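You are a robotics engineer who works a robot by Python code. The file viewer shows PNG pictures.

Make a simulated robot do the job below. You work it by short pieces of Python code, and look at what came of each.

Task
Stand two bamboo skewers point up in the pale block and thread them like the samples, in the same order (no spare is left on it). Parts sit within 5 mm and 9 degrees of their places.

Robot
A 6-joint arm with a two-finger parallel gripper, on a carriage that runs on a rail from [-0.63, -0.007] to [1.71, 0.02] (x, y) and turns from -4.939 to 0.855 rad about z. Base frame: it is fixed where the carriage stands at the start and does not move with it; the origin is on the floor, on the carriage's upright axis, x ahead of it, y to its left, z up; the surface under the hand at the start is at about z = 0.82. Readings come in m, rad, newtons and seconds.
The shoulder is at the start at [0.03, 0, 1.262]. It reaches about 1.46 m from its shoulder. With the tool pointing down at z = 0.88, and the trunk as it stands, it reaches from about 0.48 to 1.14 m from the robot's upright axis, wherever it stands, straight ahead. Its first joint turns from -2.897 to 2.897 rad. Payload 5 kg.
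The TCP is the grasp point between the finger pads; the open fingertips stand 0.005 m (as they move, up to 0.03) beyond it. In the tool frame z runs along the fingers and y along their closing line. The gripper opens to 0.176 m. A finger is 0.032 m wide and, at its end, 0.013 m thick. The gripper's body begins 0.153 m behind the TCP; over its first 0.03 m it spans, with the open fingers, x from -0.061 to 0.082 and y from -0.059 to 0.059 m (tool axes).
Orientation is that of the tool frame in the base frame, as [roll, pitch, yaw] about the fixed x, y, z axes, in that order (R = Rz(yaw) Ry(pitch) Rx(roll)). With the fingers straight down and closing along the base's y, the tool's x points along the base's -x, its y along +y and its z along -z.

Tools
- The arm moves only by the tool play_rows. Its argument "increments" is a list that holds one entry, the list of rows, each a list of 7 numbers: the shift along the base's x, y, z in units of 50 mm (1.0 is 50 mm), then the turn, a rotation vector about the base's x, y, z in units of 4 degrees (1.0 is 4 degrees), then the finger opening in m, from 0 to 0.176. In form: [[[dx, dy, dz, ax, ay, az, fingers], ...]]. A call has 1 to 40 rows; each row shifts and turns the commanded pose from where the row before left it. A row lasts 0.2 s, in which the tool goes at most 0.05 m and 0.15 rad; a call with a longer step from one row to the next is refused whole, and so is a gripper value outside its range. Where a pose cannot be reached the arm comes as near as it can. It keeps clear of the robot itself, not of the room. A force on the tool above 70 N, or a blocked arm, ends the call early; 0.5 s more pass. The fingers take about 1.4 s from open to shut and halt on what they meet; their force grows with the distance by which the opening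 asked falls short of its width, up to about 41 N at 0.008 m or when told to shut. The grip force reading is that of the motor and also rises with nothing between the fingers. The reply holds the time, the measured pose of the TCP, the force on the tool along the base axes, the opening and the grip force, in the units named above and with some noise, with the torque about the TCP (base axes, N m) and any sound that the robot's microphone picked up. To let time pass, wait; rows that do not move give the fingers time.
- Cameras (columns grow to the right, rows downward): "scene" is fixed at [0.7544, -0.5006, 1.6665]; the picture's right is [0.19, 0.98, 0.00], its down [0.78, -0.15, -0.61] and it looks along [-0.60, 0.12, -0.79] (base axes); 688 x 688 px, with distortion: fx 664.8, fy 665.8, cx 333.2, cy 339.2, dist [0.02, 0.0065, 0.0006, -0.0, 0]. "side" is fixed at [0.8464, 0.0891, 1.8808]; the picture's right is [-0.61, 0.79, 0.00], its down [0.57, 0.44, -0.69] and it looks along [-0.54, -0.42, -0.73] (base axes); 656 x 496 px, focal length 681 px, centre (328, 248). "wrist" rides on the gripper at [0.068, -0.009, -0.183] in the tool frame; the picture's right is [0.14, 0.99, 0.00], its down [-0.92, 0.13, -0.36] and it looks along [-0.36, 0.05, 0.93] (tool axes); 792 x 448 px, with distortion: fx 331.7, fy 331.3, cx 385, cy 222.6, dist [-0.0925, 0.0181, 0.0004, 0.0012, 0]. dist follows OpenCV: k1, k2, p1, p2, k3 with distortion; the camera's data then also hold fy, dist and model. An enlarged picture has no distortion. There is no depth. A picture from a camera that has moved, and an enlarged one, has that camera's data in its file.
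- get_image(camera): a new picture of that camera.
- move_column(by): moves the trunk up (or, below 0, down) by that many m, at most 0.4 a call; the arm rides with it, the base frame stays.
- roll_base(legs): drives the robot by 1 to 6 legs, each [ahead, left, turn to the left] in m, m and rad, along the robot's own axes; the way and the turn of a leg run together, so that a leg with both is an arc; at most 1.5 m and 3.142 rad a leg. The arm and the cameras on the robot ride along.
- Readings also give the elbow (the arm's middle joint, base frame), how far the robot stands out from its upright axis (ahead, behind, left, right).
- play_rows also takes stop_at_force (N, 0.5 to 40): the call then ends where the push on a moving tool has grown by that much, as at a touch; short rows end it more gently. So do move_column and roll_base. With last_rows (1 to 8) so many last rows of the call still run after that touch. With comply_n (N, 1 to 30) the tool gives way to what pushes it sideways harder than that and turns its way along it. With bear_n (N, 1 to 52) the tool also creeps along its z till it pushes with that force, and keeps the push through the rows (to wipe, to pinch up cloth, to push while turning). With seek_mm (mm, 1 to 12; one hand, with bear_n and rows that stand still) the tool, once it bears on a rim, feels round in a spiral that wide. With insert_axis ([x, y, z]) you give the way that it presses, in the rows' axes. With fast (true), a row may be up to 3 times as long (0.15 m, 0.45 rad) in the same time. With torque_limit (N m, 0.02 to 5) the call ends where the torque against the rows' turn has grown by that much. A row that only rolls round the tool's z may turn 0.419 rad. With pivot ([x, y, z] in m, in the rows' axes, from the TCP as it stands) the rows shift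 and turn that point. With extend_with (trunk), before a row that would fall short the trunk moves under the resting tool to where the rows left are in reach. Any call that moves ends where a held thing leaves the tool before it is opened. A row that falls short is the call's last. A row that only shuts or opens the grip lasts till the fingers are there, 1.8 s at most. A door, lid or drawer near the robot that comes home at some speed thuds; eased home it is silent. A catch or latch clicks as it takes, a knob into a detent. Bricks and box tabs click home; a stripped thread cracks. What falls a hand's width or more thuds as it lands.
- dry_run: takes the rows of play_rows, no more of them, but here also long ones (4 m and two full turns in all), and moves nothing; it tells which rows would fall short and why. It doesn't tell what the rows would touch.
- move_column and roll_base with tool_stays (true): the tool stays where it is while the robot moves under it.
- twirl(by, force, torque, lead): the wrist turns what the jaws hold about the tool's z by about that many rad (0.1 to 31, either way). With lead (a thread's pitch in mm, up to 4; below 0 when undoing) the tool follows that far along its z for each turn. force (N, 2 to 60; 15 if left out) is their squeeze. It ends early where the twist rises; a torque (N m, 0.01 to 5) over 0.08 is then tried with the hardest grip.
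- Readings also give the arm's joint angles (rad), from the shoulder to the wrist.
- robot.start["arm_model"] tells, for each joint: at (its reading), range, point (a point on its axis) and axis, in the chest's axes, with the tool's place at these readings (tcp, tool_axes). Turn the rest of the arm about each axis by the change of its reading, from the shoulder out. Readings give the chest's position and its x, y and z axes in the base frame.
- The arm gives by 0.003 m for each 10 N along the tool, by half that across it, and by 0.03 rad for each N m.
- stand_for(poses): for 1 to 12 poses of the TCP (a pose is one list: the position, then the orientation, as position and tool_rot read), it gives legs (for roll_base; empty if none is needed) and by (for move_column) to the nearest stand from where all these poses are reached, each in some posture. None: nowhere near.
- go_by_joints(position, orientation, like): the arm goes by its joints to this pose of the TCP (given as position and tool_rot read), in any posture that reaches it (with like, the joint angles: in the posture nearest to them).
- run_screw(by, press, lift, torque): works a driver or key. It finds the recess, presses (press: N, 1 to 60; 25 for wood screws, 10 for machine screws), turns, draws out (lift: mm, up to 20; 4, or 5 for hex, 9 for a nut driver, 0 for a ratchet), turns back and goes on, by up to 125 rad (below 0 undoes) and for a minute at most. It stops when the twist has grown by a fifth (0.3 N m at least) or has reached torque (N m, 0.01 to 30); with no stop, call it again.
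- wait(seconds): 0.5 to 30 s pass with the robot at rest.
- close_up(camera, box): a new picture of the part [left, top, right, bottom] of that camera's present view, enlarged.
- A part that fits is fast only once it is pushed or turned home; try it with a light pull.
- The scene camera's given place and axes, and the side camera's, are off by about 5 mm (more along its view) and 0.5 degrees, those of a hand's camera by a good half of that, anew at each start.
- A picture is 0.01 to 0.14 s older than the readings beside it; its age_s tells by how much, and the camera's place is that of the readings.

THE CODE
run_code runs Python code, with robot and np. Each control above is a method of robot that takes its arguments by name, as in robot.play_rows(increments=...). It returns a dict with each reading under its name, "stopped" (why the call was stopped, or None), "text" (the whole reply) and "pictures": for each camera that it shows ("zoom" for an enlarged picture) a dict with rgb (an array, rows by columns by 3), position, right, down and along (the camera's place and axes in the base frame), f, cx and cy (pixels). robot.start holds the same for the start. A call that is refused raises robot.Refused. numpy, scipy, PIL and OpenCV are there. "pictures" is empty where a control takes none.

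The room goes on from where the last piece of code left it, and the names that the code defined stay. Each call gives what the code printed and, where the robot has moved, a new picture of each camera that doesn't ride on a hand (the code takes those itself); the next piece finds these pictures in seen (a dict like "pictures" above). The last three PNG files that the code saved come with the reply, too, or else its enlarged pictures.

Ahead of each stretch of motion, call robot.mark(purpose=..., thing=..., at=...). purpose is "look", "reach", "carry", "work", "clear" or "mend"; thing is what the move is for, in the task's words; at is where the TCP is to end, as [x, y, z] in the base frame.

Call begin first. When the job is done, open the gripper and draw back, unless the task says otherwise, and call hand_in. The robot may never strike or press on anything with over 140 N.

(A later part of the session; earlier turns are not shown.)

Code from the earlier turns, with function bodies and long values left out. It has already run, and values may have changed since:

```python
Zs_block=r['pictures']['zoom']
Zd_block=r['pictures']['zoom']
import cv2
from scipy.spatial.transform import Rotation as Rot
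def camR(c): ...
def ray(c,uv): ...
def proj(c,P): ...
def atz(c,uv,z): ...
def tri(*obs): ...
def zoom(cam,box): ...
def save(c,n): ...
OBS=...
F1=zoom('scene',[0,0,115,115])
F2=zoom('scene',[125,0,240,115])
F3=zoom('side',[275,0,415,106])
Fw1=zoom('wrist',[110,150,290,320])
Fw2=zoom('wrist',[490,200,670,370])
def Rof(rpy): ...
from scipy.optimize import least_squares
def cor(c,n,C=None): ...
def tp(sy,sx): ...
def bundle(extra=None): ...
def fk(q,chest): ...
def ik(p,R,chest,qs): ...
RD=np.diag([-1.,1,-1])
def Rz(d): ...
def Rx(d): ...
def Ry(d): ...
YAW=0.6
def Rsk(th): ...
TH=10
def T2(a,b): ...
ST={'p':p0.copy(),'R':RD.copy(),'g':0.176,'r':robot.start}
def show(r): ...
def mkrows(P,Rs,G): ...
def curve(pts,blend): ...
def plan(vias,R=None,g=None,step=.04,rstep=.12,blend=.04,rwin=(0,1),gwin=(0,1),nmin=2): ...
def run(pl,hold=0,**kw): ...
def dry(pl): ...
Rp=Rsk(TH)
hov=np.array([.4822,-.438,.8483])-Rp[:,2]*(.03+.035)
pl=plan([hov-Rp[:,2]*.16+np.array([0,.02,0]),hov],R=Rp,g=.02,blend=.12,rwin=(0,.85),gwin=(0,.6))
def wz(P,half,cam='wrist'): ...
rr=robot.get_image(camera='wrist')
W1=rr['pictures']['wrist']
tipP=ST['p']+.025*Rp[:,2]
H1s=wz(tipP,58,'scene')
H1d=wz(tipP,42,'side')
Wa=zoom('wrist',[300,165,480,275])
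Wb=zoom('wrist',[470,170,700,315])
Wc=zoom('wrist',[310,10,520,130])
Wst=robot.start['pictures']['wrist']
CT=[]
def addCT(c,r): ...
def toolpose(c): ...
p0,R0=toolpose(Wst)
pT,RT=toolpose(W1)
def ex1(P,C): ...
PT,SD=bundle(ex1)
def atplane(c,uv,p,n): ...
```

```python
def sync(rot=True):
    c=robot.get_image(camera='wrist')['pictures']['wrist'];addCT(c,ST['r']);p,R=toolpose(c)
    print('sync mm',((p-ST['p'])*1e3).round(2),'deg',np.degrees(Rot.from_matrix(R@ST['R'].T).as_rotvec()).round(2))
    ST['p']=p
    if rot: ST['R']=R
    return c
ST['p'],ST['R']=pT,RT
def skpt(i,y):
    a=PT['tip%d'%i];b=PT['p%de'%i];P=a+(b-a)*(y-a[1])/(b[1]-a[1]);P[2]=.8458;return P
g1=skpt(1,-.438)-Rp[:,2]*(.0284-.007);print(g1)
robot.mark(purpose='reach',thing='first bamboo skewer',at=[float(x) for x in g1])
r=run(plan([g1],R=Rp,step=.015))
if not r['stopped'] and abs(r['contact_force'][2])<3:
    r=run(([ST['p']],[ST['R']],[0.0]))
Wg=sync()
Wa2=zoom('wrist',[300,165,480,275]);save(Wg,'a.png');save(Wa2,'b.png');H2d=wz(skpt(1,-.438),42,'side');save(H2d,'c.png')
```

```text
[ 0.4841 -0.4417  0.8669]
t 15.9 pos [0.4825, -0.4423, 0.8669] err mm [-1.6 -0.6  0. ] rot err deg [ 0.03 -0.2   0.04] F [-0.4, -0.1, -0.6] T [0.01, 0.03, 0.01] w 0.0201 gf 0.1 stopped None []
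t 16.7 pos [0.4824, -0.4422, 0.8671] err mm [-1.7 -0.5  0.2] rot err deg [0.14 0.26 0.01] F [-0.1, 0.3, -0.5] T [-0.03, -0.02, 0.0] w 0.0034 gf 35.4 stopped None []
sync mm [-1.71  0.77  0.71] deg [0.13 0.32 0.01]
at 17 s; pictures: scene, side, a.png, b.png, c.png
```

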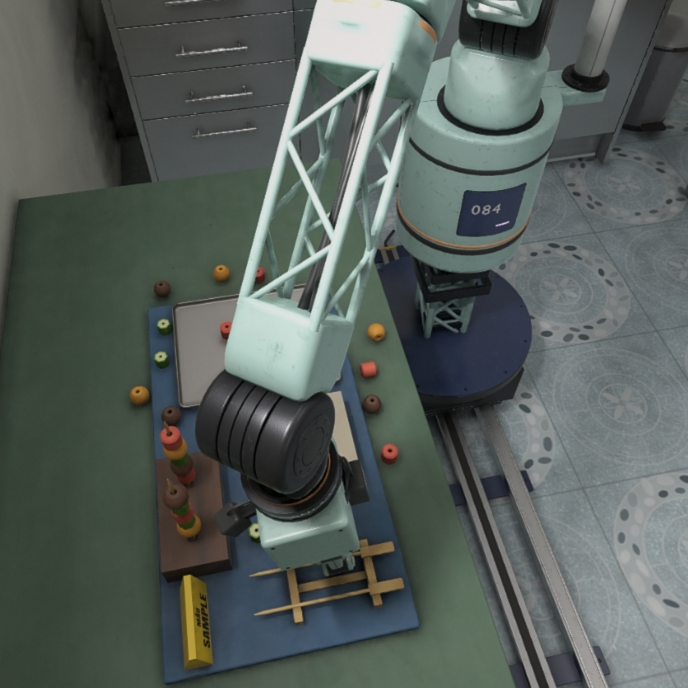

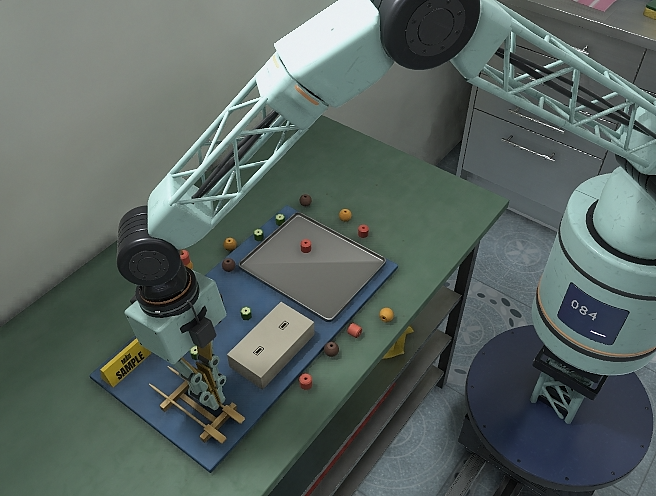

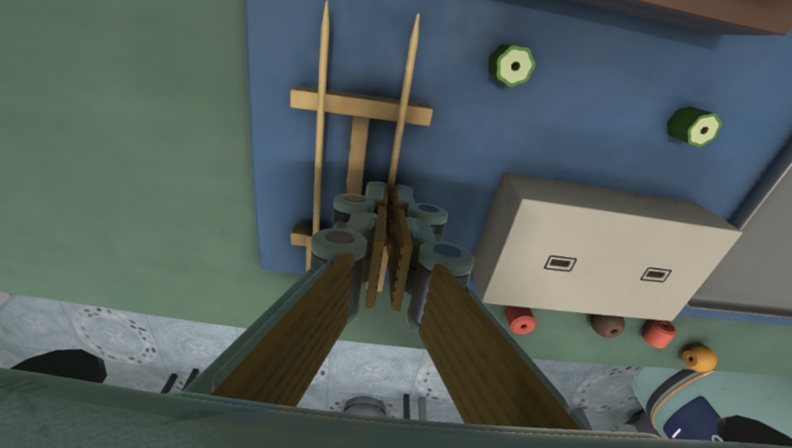

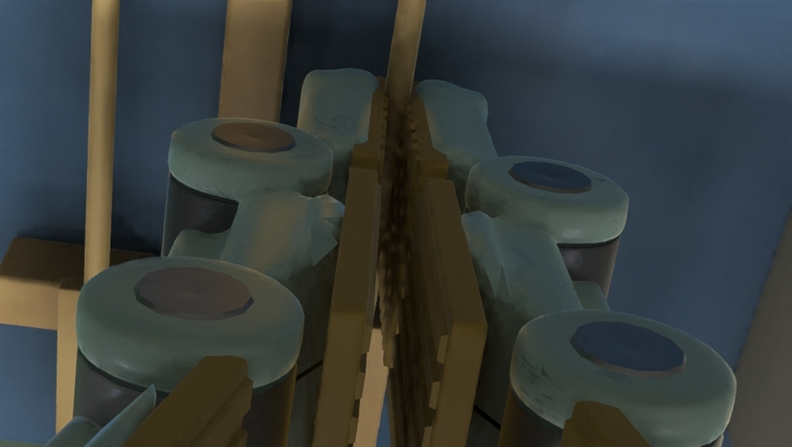

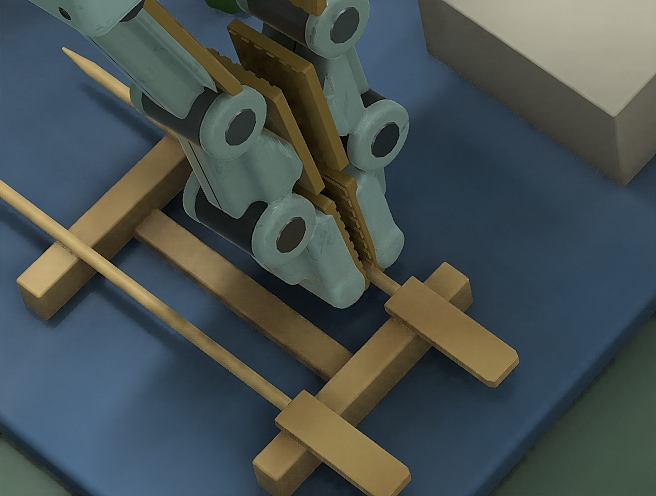

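```python
Wb2=zoom('wrist',[490,185,750,340]);Wc2=zoom('wrist',[310,0,550,135])
pg,Rg=ST['p'].copy(),ST['R'].copy()
E=atz(cor(H2d,'d'),(508,368),.8481);E[2]=.8458;T=tri((cor(H2d,'d'),(63,48)),(cor(Wg,'w'),(418,14)))
print(E,T);E_t=Rg.T@(E-pg);T_t=Rg.T@(T[0]-pg);print(E_t,T_t)
E_t[1]=0;T_t[1]=0
Ri=Rsk(TH-90);ZB=.8695
print('axis',Ri@(T_t-E_t))
slotA=np.r_[PT['slotA'][:2],ZB];slotB=np.r_[PT['slotB'][:2],ZB]
pre=slotA+[0,0,.008]-Ri@E_t;print(pre)
pl=plan([pg+[0,0,.10],pre+[0,0,.035],pre],R=Ri,blend=[.07,.04],rwin=(.08,.9),step=.03,rstep=.12)
for p,R in zip(*pl[:2]): print(p,p+R@E_t,p+R@T_t)
print(dry(pl))
```

```text
[ 0.4816 -0.37    0.8458] (array([ 0.4843, -0.548 ,  0.8488]), [0.74, 0.74])
[-0.066  -0.0001  0.0339] [ 0.1087 -0.0009 -0.0004]
axis [-0.      0.0034  0.178 ]
[ 0.3004 -0.4099  0.9484]
[ 0.4824 -0.4409  0.8699] [ 0.4815 -0.37    0.8481] [ 0.4834 -0.548   0.8512]
[ 0.4824 -0.4409  0.877 ] [ 0.4815 -0.37    0.8552] [ 0.4834 -0.548   0.8582]
[ 0.4824 -0.4409  0.8887] [ 0.4815 -0.37    0.8669] [ 0.4834 -0.548   0.87  ]
[ 0.4822 -0.4409  0.9028] [ 0.4814 -0.3712  0.8775] [ 0.4833 -0.5488  0.8894]
[ 0.4808 -0.4407  0.9168] [ 0.48   -0.3729  0.8867] [ 0.4819 -0.5493  0.911 ]
[ 0.4774 -0.4401  0.9304] [ 0.4766 -0.3751  0.8947] [ 0.4786 -0.5488  0.9338]
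[ 0.4714 -0.4391  0.9431] [ 0.4706 -0.3777  0.9014] [ 0.4726 -0.5469  0.9568]
[ 0.4628 -0.4376  0.9541] [ 0.462  -0.3809  0.9061] [ 0.4639 -0.5435  0.9789]
[ 0.4517 -0.4357  0.9625] [ 0.451  -0.3847  0.9086] [ 0.4528 -0.5381  0.9989]
[ 0.4391 -0.4336  0.9683] [ 0.4385 -0.3892  0.9089] [ 0.4402 -0.5311  1.0164]
[ 0.4257 -0.4313  0.9719] [ 0.4251 -0.3943  0.9076] [ 0.4267 -0.5224  1.0312]
[ 0.4119 -0.4289  0.9737] [ 0.4114 -0.3999  0.9054] [ 0.4129 -0.5123  1.0435]
[ 0.3981 -0.4266  0.9749] [ 0.3977 -0.4058  0.9037] [ 0.3989 -0.5011  1.0541]
[ 0.3842 -0.4242  0.9761] [ 0.384  -0.4117  0.903 ] [ 0.385  -0.4892  1.0633]
[ 0.3704 -0.4219  0.9773] [ 0.3703 -0.4173  0.9032] [ 0.371 -0.477  1.071]
[ 0.3566 -0.4195  0.9785] [ 0.3565 -0.4225  0.9044] [ 0.3571 -0.4649  1.0773]
[ 0.3427 -0.4171  0.9797] [ 0.3428 -0.4268  0.9061] [ 0.3431 -0.4534  1.0822]
[ 0.3289 -0.4148  0.9802] [ 0.329  -0.4302  0.9076] [ 0.3292 -0.4429  1.0852]
[ 0.3153 -0.4125  0.9774] [ 0.3155 -0.4325  0.906 ] [ 0.3155 -0.4338  1.084 ]
[ 0.3047 -0.4106  0.9688] [ 0.3049 -0.4326  0.8978] [ 0.3048 -0.4292  1.0759]
[ 0.3008 -0.41    0.9578] [ 0.3011 -0.4319  0.8869] [ 0.301  -0.4285  1.0649]
[ 0.3004 -0.4099  0.9507] [ 0.3007 -0.4319  0.8798] [ 0.3006 -0.4284  1.0579]
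[ 0.3004 -0.4099  0.9484] [ 0.3007 -0.4319  0.8775] [ 0.3006 -0.4284  1.0555]
every row is in reach
at 17 s; pictures: scene, side, 044_zoom.png, 045_zoom.png
```

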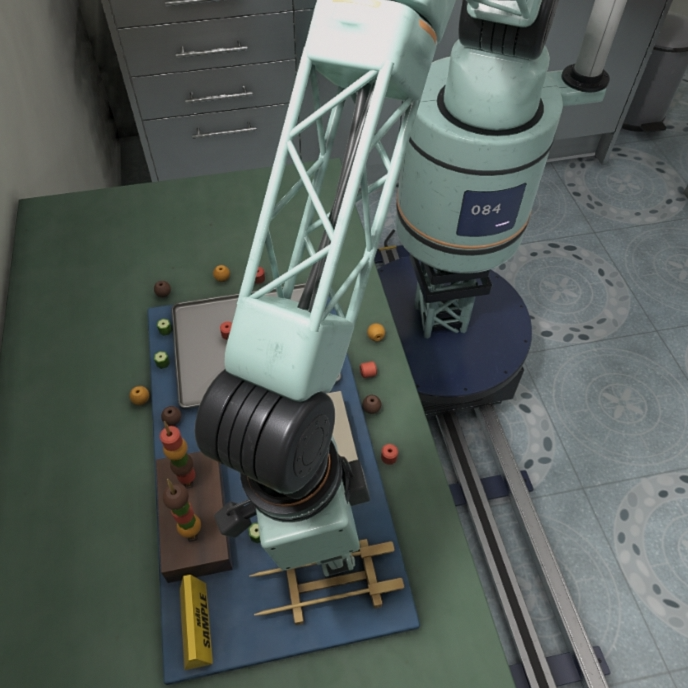

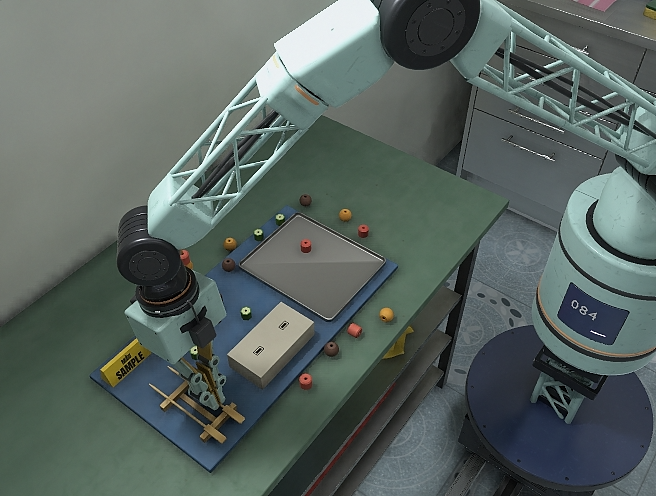

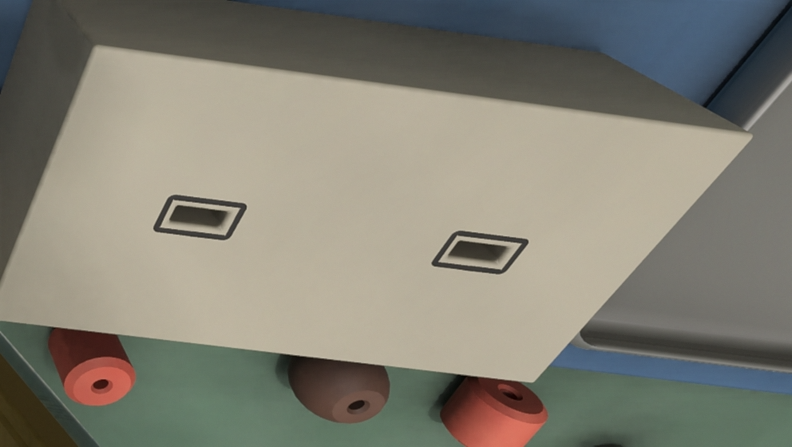

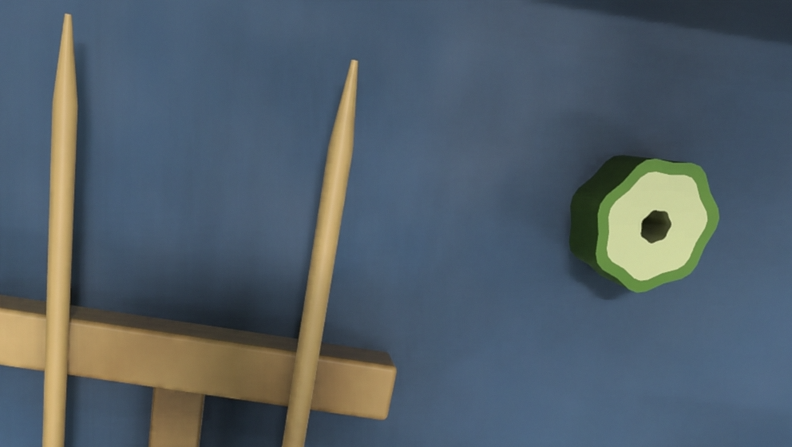

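```python
for k,c,uv in [('slotA',Wb2,(480.3,252.5)),('slotB',Wb2,(200,217.5)),('c1',Wb2,(753,135)),('c4',Wb2,(96,45)),('c2',Wb2,(535,382)),('B3',Wb2,(358,405.5)),('R3',Wb2,(101,384.5)),('tip2',Wc2,(68,14)),('G4',Wc2,(656,226))]:
    print(k,proj(cor(c,'w'),PT[k])-uv);OBS[k].append(('w',c,uv))
robot.mark(purpose='carry',thing='first bamboo skewer',at=[float(x) for x in pre-[0,0,.036]])
r=run(pl)
cmd=(ST['p'].copy(),ST['R'].copy())
Wi=sync()
Is=wz(slotA+[0,0,.03],58,'scene');Id=wz(slotA+[0,0,.03],42,'side');save(Wi,'a.png');save(Is,'b.png');save(Id,'c.png')
```

```text
slotA [ 1.1126 -7.893 ]
slotB [ 0.585  -7.4166]
c1 [ 3.254  -8.4292]
c4 [-0.2697 -7.9877]
c2 [-1.2518 -6.709 ]
B3 [ 0.4545 -7.3097]
R3 [ 0.7592 -4.6941]
tip2 [ -5.5736 -15.9453]
G4 [  0.3117 -13.9573]
t 21.6 pos [0.2999, -0.4093, 0.9492] err mm [-0.5  0.6  0.8] rot err deg [-0.39  0.11  0.22] F [0.0, 1.1, 0.6] T [-0.01, 0.01, 0.0] w 0.0034 gf 35.6 stopped None []
sync mm [ 0.87  0.59 -0.78] deg [-0.27  0.06  0.24]
at 22 s; pictures: scene, side, a.png, b.png, c.png
```

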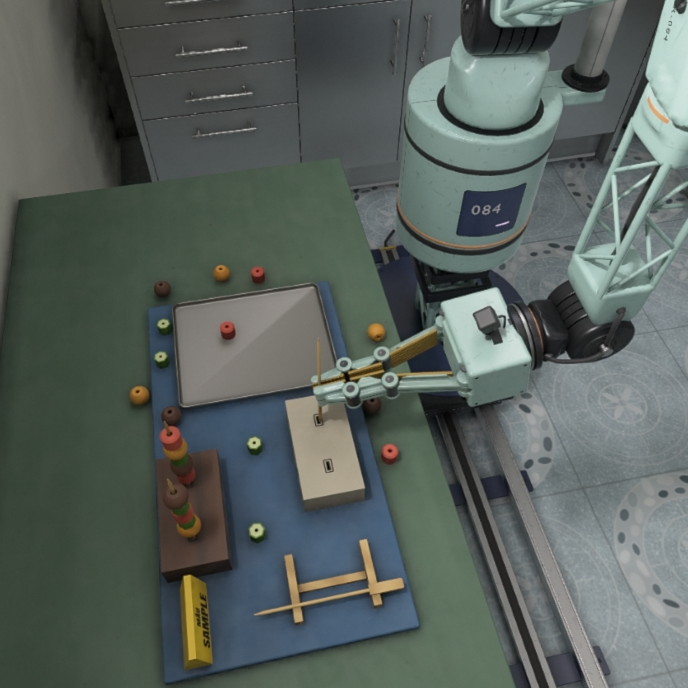

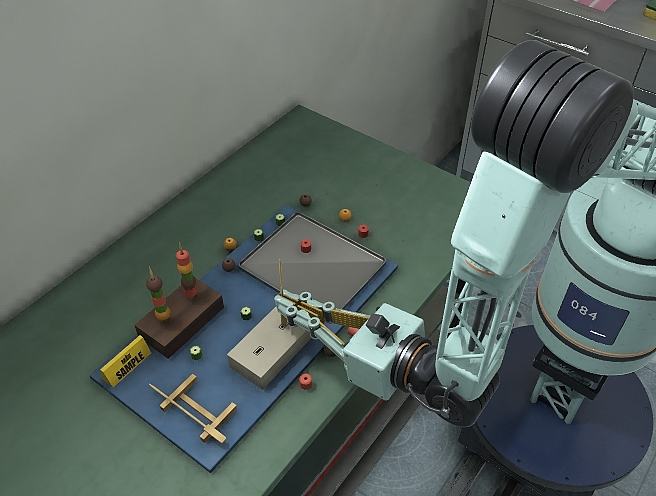

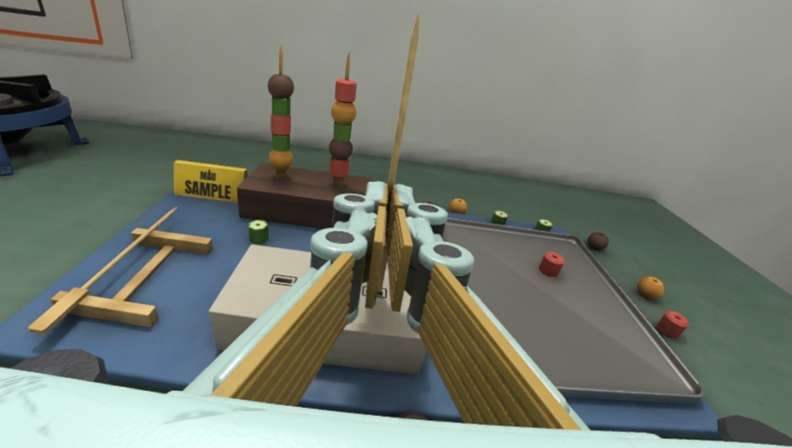

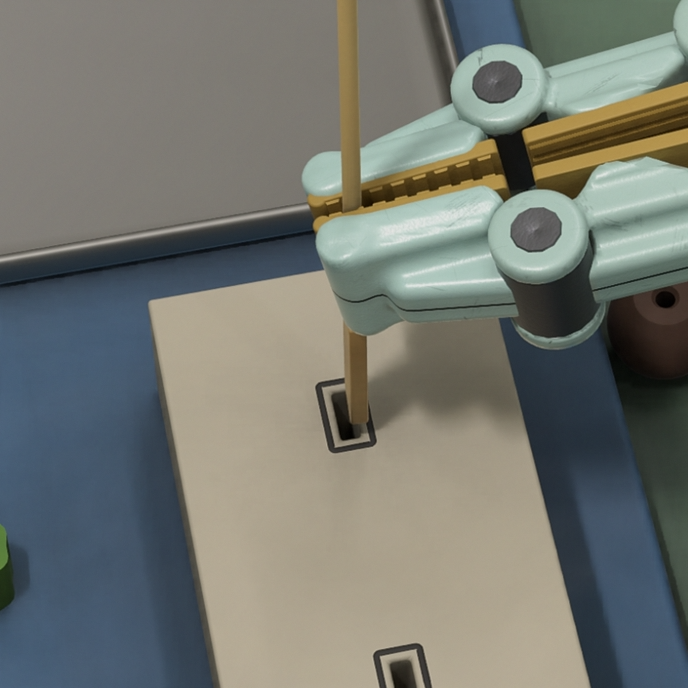

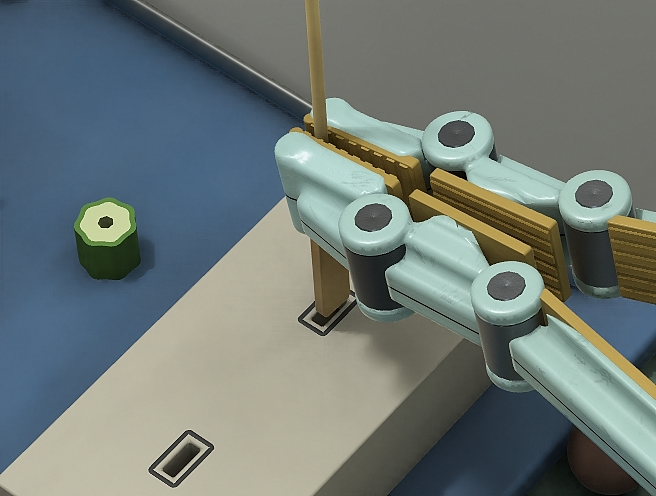

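```python
for i in range(3):
    c=robot.get_image(camera='wrist')['pictures']['wrist'];print(c['position'],c['along'])
def crop(c,u,v,h,s=6,marks=(),grid=10):
    im=c['rgb'];u=int(u);v=int(v);im=np.pad(im,((h,h),(h,h),(0,0)))
    a=cv2.resize(im[v:v+2*h,u:u+2*h],None,fx=s,fy=s,interpolation=cv2.INTER_CUBIC).copy()
    for x in range(u-h,u+h):
        if x%grid==0: X=int((x-u+h+.5)*s);cv2.line(a,(X,0),(X,8),(255,255,0),1);cv2.putText(a,str(x),(X-12,20),0,.35,(255,255,0),1)
    for y in range(v-h,v+h):
        if y%grid==0: Y=int((y-v+h+.5)*s);cv2.line(a,(0,Y),(8,Y),(255,255,0),1);cv2.putText(a,str(y),(10,Y+4),0,.35,(255,255,0),1)
    for m in marks: cv2.drawMarker(a,(int((m[0]-u+h+.5)*s),int((m[1]-v+h+.5)*s)),(0,255,255),cv2.MARKER_CROSS,7,1)
    return a
def padpts(E): return [E+Rz(YAW)@np.array([sx*x,sy*.00225,z]) for sx in(-1,1) for sy in(-1,1) for x,z in((.0042,0),(.006,.002),(.006,.02))]
Eg=slotA+[0,.0025,.006]
save(np.hstack([crop(Is,350,405,55,6,proj(cor(Is,'s'),padpts(Eg)+[slotA])),crop(Id,332,295,55,6,proj(cor(Id,'d'),padpts(Eg)+[slotA]))]),'a.png')
Ts=wz(slotA+[0,0,.15],58,'scene');Td=wz(slotA+[0,0,.15],42,'side')
tg=Eg+[0,0,.18]
save(np.hstack([crop(Ts,*proj(cor(Ts,'s'),tg),40,6,[proj(cor(Ts,'s'),tg)]),crop(Td,*proj(cor(Td,'d'),tg),40,6,[proj(cor(Td,'d'),tg)])]),'b.png')
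Wsa=zoom('wrist',[180,35,460,195]);save(Wsa,'c.png')
```

```text
[ 0.3081 -0.2406  1.0453] [-0.0386 -0.8589 -0.5108]
[ 0.3081 -0.2406  1.0453] [-0.0386 -0.8589 -0.5108]
[ 0.3081 -0.2406  1.0453] [-0.0386 -0.8589 -0.5108]
at 22 s; pictures: a.png, b.png, c.png
```

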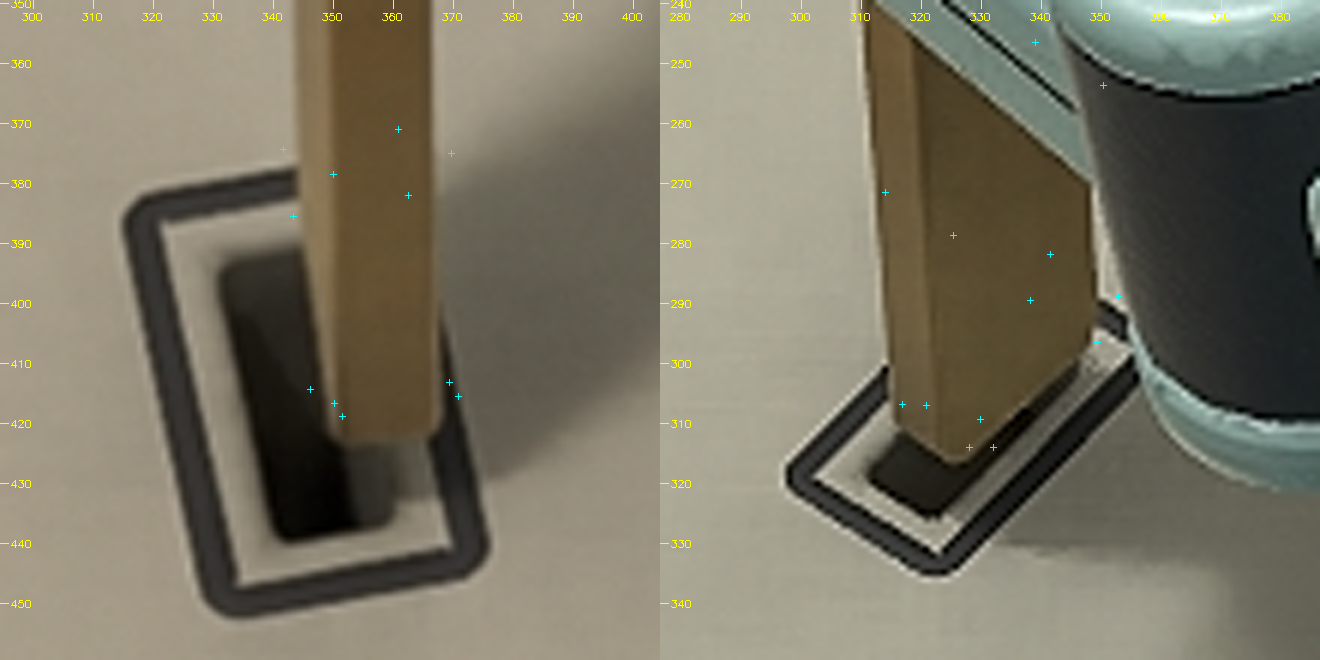

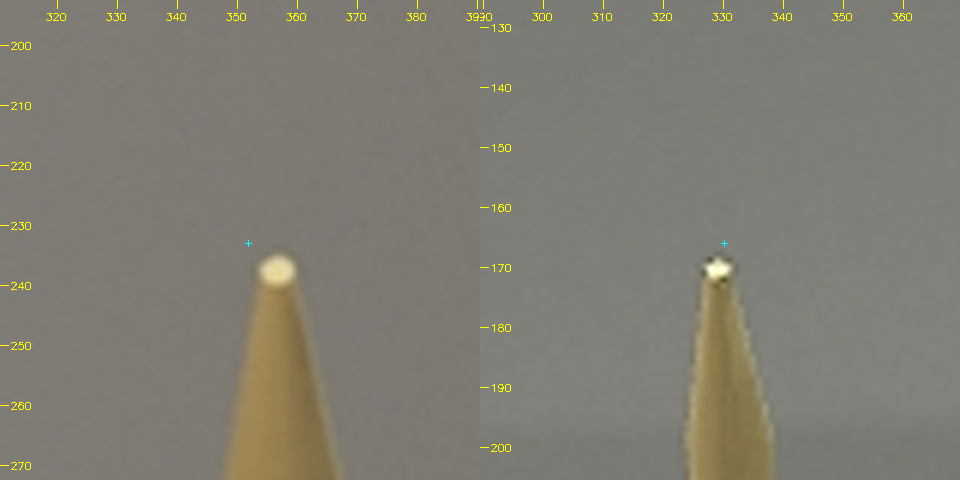

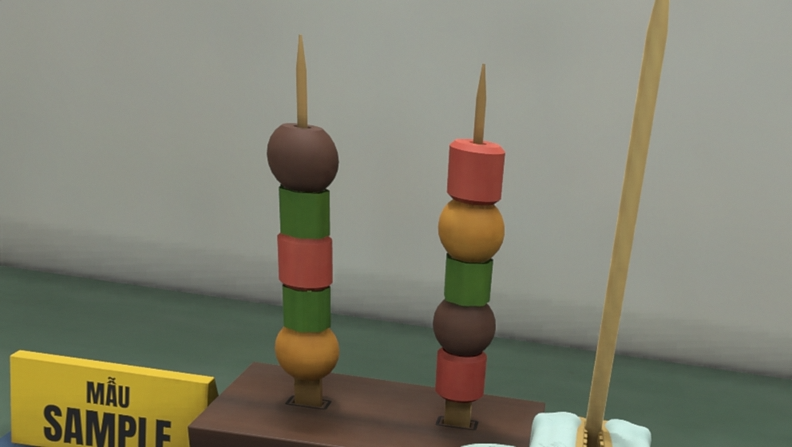

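```python
def linedist(c,A,B,uv):
    a,b=proj(c,[A,B]);d=(b-a)/np.linalg.norm(b-a);w=np.array(uv)-a;return d[0]*w[1]-d[1]*w[0]
def fitpad(cs,cd,tip,edges,pts,E0):
    def model(X):
        E=X[:3];ax=(tip-E)/np.linalg.norm(tip-E);ex=np.array([np.cos(X[3]),np.sin(X[3]),0]);ex-=ax*(ex@ax);ex/=np.linalg.norm(ex);ey=np.cross(ax,ex)
        return lambda sx,sy,z:E+ex*sx*X[4]+ey*sy*X[5]+ax*z
    def f(X):
        m=model(X);r=[(X[4]-.006)/.0002,(X[5]-.002)/.0002,(np.linalg.norm(tip-X[:3])-.18)/.0005]
        for n,sx,sy,uv in edges: r.append(linedist(cs if n=='s' else cd,m(sx,sy,0),m(sx,sy,.04),uv)/.7)
        for n,sx,sy,z,uv in pts: r+=list((proj(cs if n=='s' else cd,m(sx,sy,z))-uv)/1.5)
        return r
    s=least_squares(f,np.r_[E0,.01,.006,.002],x_scale=.001);return s.x,s.fun.round(1)
tipH=T2((Ts,(356.7,237.5)),(Td,(329.3,170.2)));print(tipH)
X,res=fitpad(cor(Is,'s'),cor(Id,'d'),tipH[0],[('s',1,-1,(349.5,355)),('s',1,1,(366.7,355)),('s',1,1,(368,415)),('s',-1,-1,(344,360)),('d',1,-1,(310.5,245)),('d',1,-1,(314.8,305)),('d',1,1,(319,250)),('d',1,1,(323.3,310)),('d',-1,1,(349,292))],[('s',1,-1,.0017,(350,421)),('s',1,1,.0017,(368,418.5)),('d',.72,1,0,(326.5,316.5)),('d',-1,1,.0017,(349,294))],Eg)
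print(X,res)
sA=T2((Zs_block,(238,196)),(Zd_block,(345,159)))[0];print('slot by fixed cams',sA,'offset mm',(X[:3]-sA)*1e3,'yaw',np.degrees(X[3]),'lean',np.degrees((tipH[0]-X[:3])[:2]/.18))
cs=cor(Is,'s');print([(atz(cs,uv,ZB)-sA)*1e3 for uv in[(321,386.5),(334,447.5),(369.5,441),(330.5,394),(340.5,440),(360,436.5)]])
```

```text
(array([ 0.3019, -0.4286,  1.0554]), [0.04, 0.04])
[ 0.3018 -0.4296  0.8756 -0.0494  0.0057  0.0019] [-1.3 -0.3 -0.3  0.2  0.1  0.3 -0.2  0.6  0.4 -0.5 -0.4 -0.4  0.7  0.9 -0.1  1.2  0.8 -0.9  0.2 -1.1]
slot by fixed cams [ 0.3008 -0.4318  0.87  ] offset mm [0.9736 2.2293 5.5319] yaw -2.827785606640262 lean [0.0311 0.2976]
[array([-8.5776, -4.4892, -0.5493]), array([ 7.9062, -4.3491, -0.5493]), array([ 7.782 ,  3.9587, -0.5493]), array([-6.1828, -2.6742, -0.5493]), array([ 6.2532, -2.5385, -0.5493]), array([ 6.2022,  2.0264, -0.5493])]
at 22 s; pictures: none, as the robot has not moved
```

```python
E1=X[:3].copy();dR=Rz(3.0)@Rx(.3)
tgtE=sA+[0,-.0001,.0015]
pn=tgtE+dR@(ST['p']-E1);Rn=dR@ST['R']
r=run(plan([pn],R=Rn,nmin=3));sync()
Is=wz(slotA+[0,0,.03],58,'scene');Id=wz(slotA+[0,0,.03],42,'side')
def padpts(E): return [E+Rz(YAW)@np.array([sx*x,sy*.0019,z]) for sx in(-1,1) for sy in(-1,1) for x,z in((.0042,0),(.0058,.0017),(.0058,.02))]
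save(np.hstack([crop(Is,350,405,55,6,proj(cor(Is,'s'),padpts(tgtE))),crop(Id,332,295,55,6,proj(cor(Id,'d'),padpts(tgtE)))]),'a.png')
def findtip(c,guess,h=25):
    u,v=[int(x) for x in guess];im=c['rgb'][v-h:v+h,u-h:u+h].astype(float);g=cv2.GaussianBlur(im.sum(2),(0,0),1.5)-cv2.GaussianBlur(im.sum(2),(0,0),4)
    j,i=np.unravel_index(g.argmax(),g.shape);w=np.clip(g-.5*g.max(),0,None);yy,xx=np.mgrid[:2*h,:2*h];w*=((yy-j)**2+(xx-i)**2<25)
    return np.array([u-h+(w*xx).sum()/w.sum(),v-h+(w*yy).sum()/w.sum()])
def meastip(tg,name='b.png'):
    Ts=wz(tg,58,'scene');Td=wz(tg,42,'side');a=findtip(Ts,proj(cor(Ts,'s'),tg));b=findtip(Td,proj(cor(Td,'d'),tg))
    save(np.hstack([crop(Ts,*a,30,5,[a]),crop(Td,*b,30,5,[b])]),name);return T2((Ts,a),(Td,b))
t=meastip(tgtE+[0,0,.18]);print(t,(t[0]-sA)*1e3)
```

```text
t 22.6 pos [0.2977, -0.412, 0.9444] err mm [-1.6  0.1  0.7] rot err deg [-0.07 -0.07  0.19] F [0.0, -1.1, -0.3] T [0.01, 0.01, 0.02] w 0.0034 gf 35.1 stopped None []
sync mm [-0.35  0.12  0.19] deg [ 0.03 -0.1   0.09]
(array([ 0.3002, -0.4326,  1.0507]), [0.1, 0.1]) [ -0.6481  -0.7481 180.619 ]
at 23 s; pictures: scene, side, a.png, b.png
```

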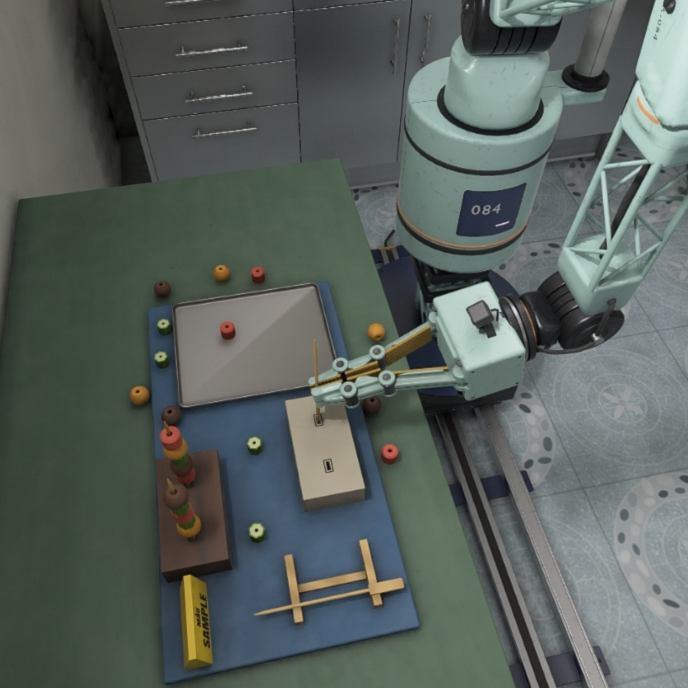

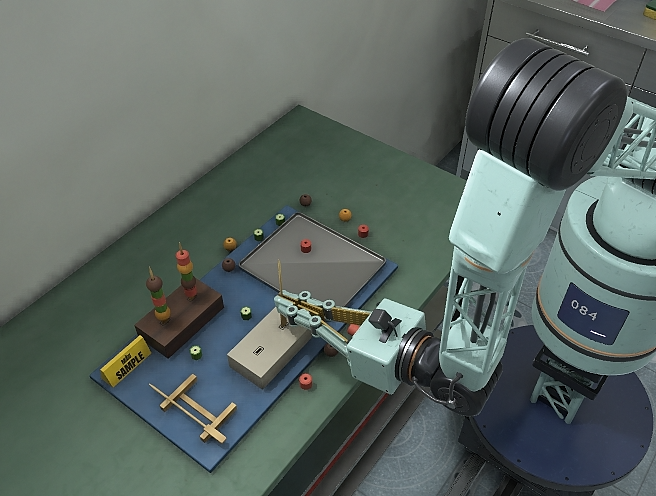

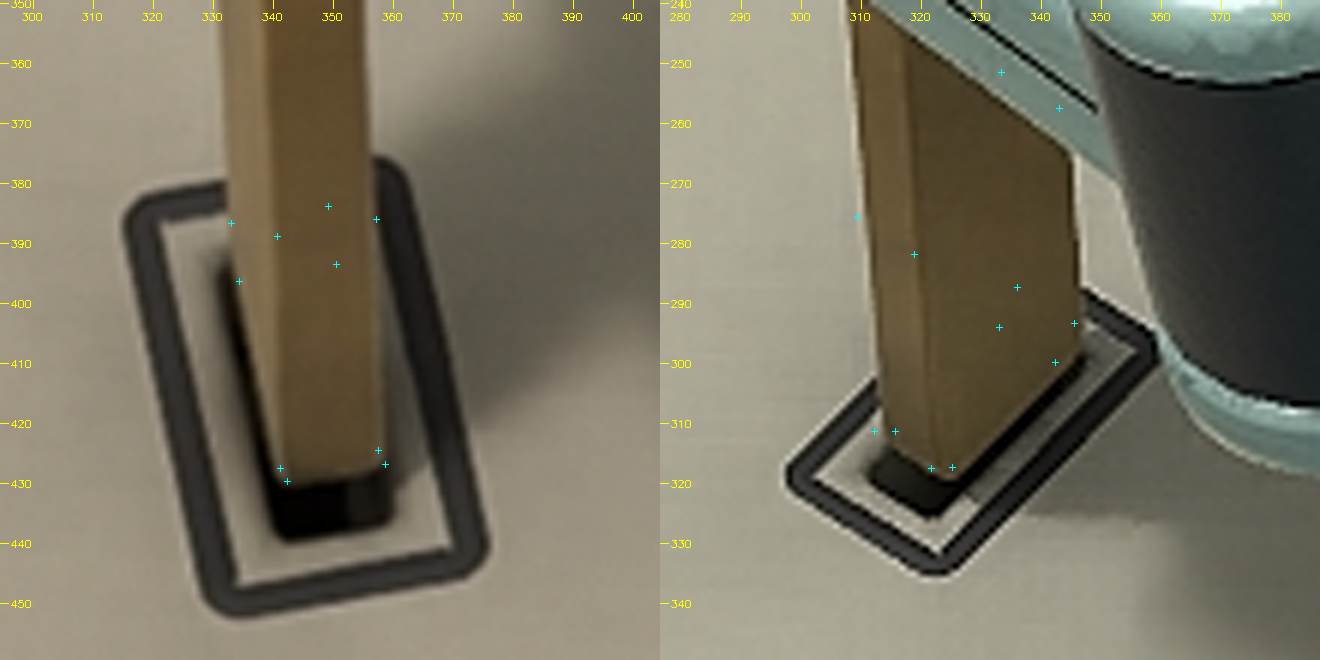

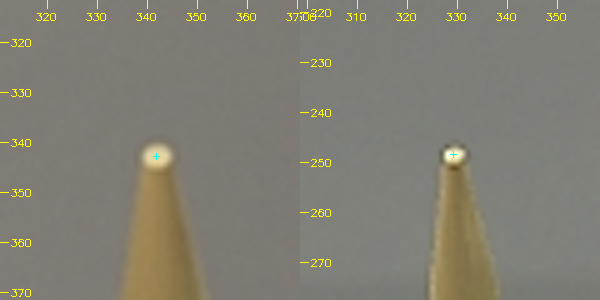

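```python
pa=ST['p'].copy()
P=[pa+[.0003,0,-d] for d in np.r_[.001,.003,.006,np.arange(.010,.0265,.004),.028,.0295,.0305]]
r=run((P,[ST['R']]*len(P),[0.]*len(P)),stop_at_force=7);print(r['text'])
c=robot.get_image(camera='wrist')['pictures']['wrist'];print((toolpose(c)[0]-pa)*1e3)
t=meastip(sA+[0,0,.1806+(r['position'][2]-pa[2])]);print(t,(t[0]-sA)*1e3)
Is=wz(slotA+[0,0,.03],58,'scene');Id=wz(slotA+[0,0,.03],42,'side');save(Is,'a.png');save(Id,'c.png')
```

```text
t 24.4 pos [0.3003, -0.4137, 0.9323] err mm [ 1.1 -1.7 18.9] rot err deg [-0.21 -0.02 -0.07] F [-1.4, 0.5, 2.7] T [-0.04, 0.02, 0.01] w 0.0026 gf 34.7 stopped stopped in row 7: the force on the tool changed by as much as was asked; the commanded pose now lies on the row's line, as far along as the tool got []
clock: 24.4
position: [0.3003, -0.4137, 0.9323]
tool_rot: [-3.136, -1.399, -1.509]
contact_force: [-1.4, 0.5, 2.7]
ft_torque: [-0.04, 0.02, 0.01]
gripper_width: 0.0026
grip_force: 34.7
joint angles: [0.141, 0.935, 0.0, 2.293, -1.801, 1.417, 0.087]
elbow: [0.2729, -0.0854, 1.4616]
joints allow a turn about the tool's z of: [2.793, -2.967]
trunk travel left (down, up): [-0.08, 0.27]
robot x, y, heading: [-0.3011, -0.0014, -0.009]
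stands out: [2.242, 0.562, 0.303, 0.435]
chest position: [-0.2998, -0.0032, 1.1126]
chest axes: [[1.0, -0.0067, 0.0], [0.0067, 1.0, 0.0], [0.0, 0.0, 1.0]]
stopped in row 7: the force on the tool changed by as much as was asked; the commanded pose now lies on the row's line, as far along as the tool got
[  0.4821  -1.2953 -10.6205]
(array([ 0.297 , -0.4308,  1.0337]), [4.73, 4.73]) [ -3.7883   0.973  163.6946]
at 24 s; pictures: scene, side, b.png, a.png, c.png
```

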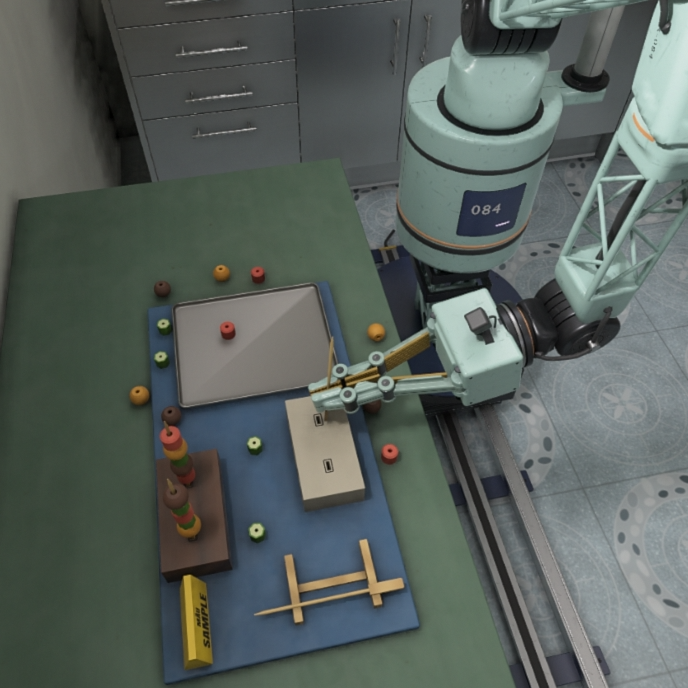

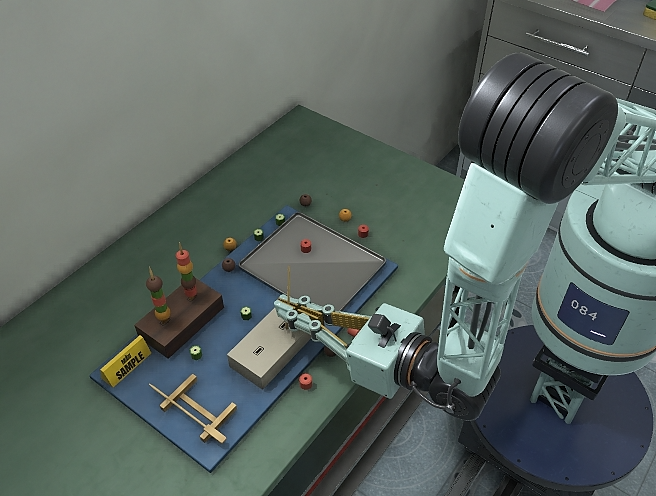

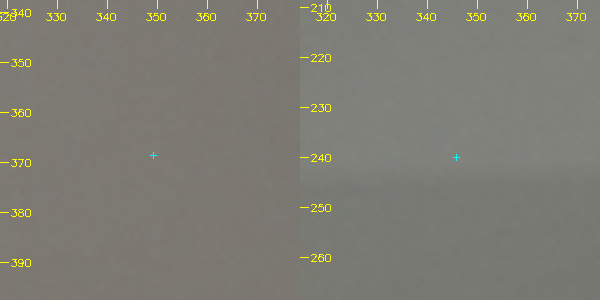

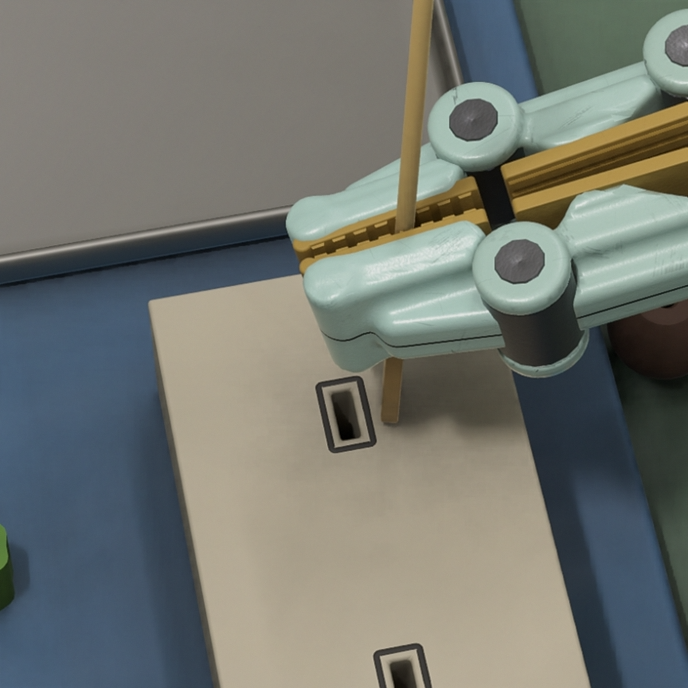

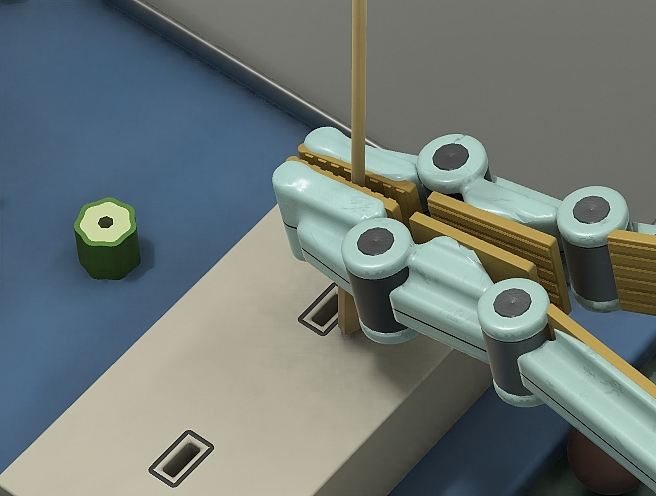

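```python
Wj=robot.get_image(camera='wrist')['pictures']['wrist'];Wk=zoom('wrist',[290,150,500,320])
save(np.vstack([Wj['rgb'],Wk['rgb']]),'a.png')
Ts=wz(sA+[0,.02,.15],58,'scene');Td=wz(sA+[0,.02,.15],42,'side')
save(np.hstack([Ts['rgb'][100:596],Td['rgb']]),'b.png')
save(np.vstack([np.hstack([crop(Is,375,400,65,5),crop(Id,342,300,65,5)]),np.hstack([crop(Is,375,235,65,5),crop(Id,352,185,65,5)])]),'c.png')
```

```text
at 24 s; pictures: a.png, b.png, c.png
```

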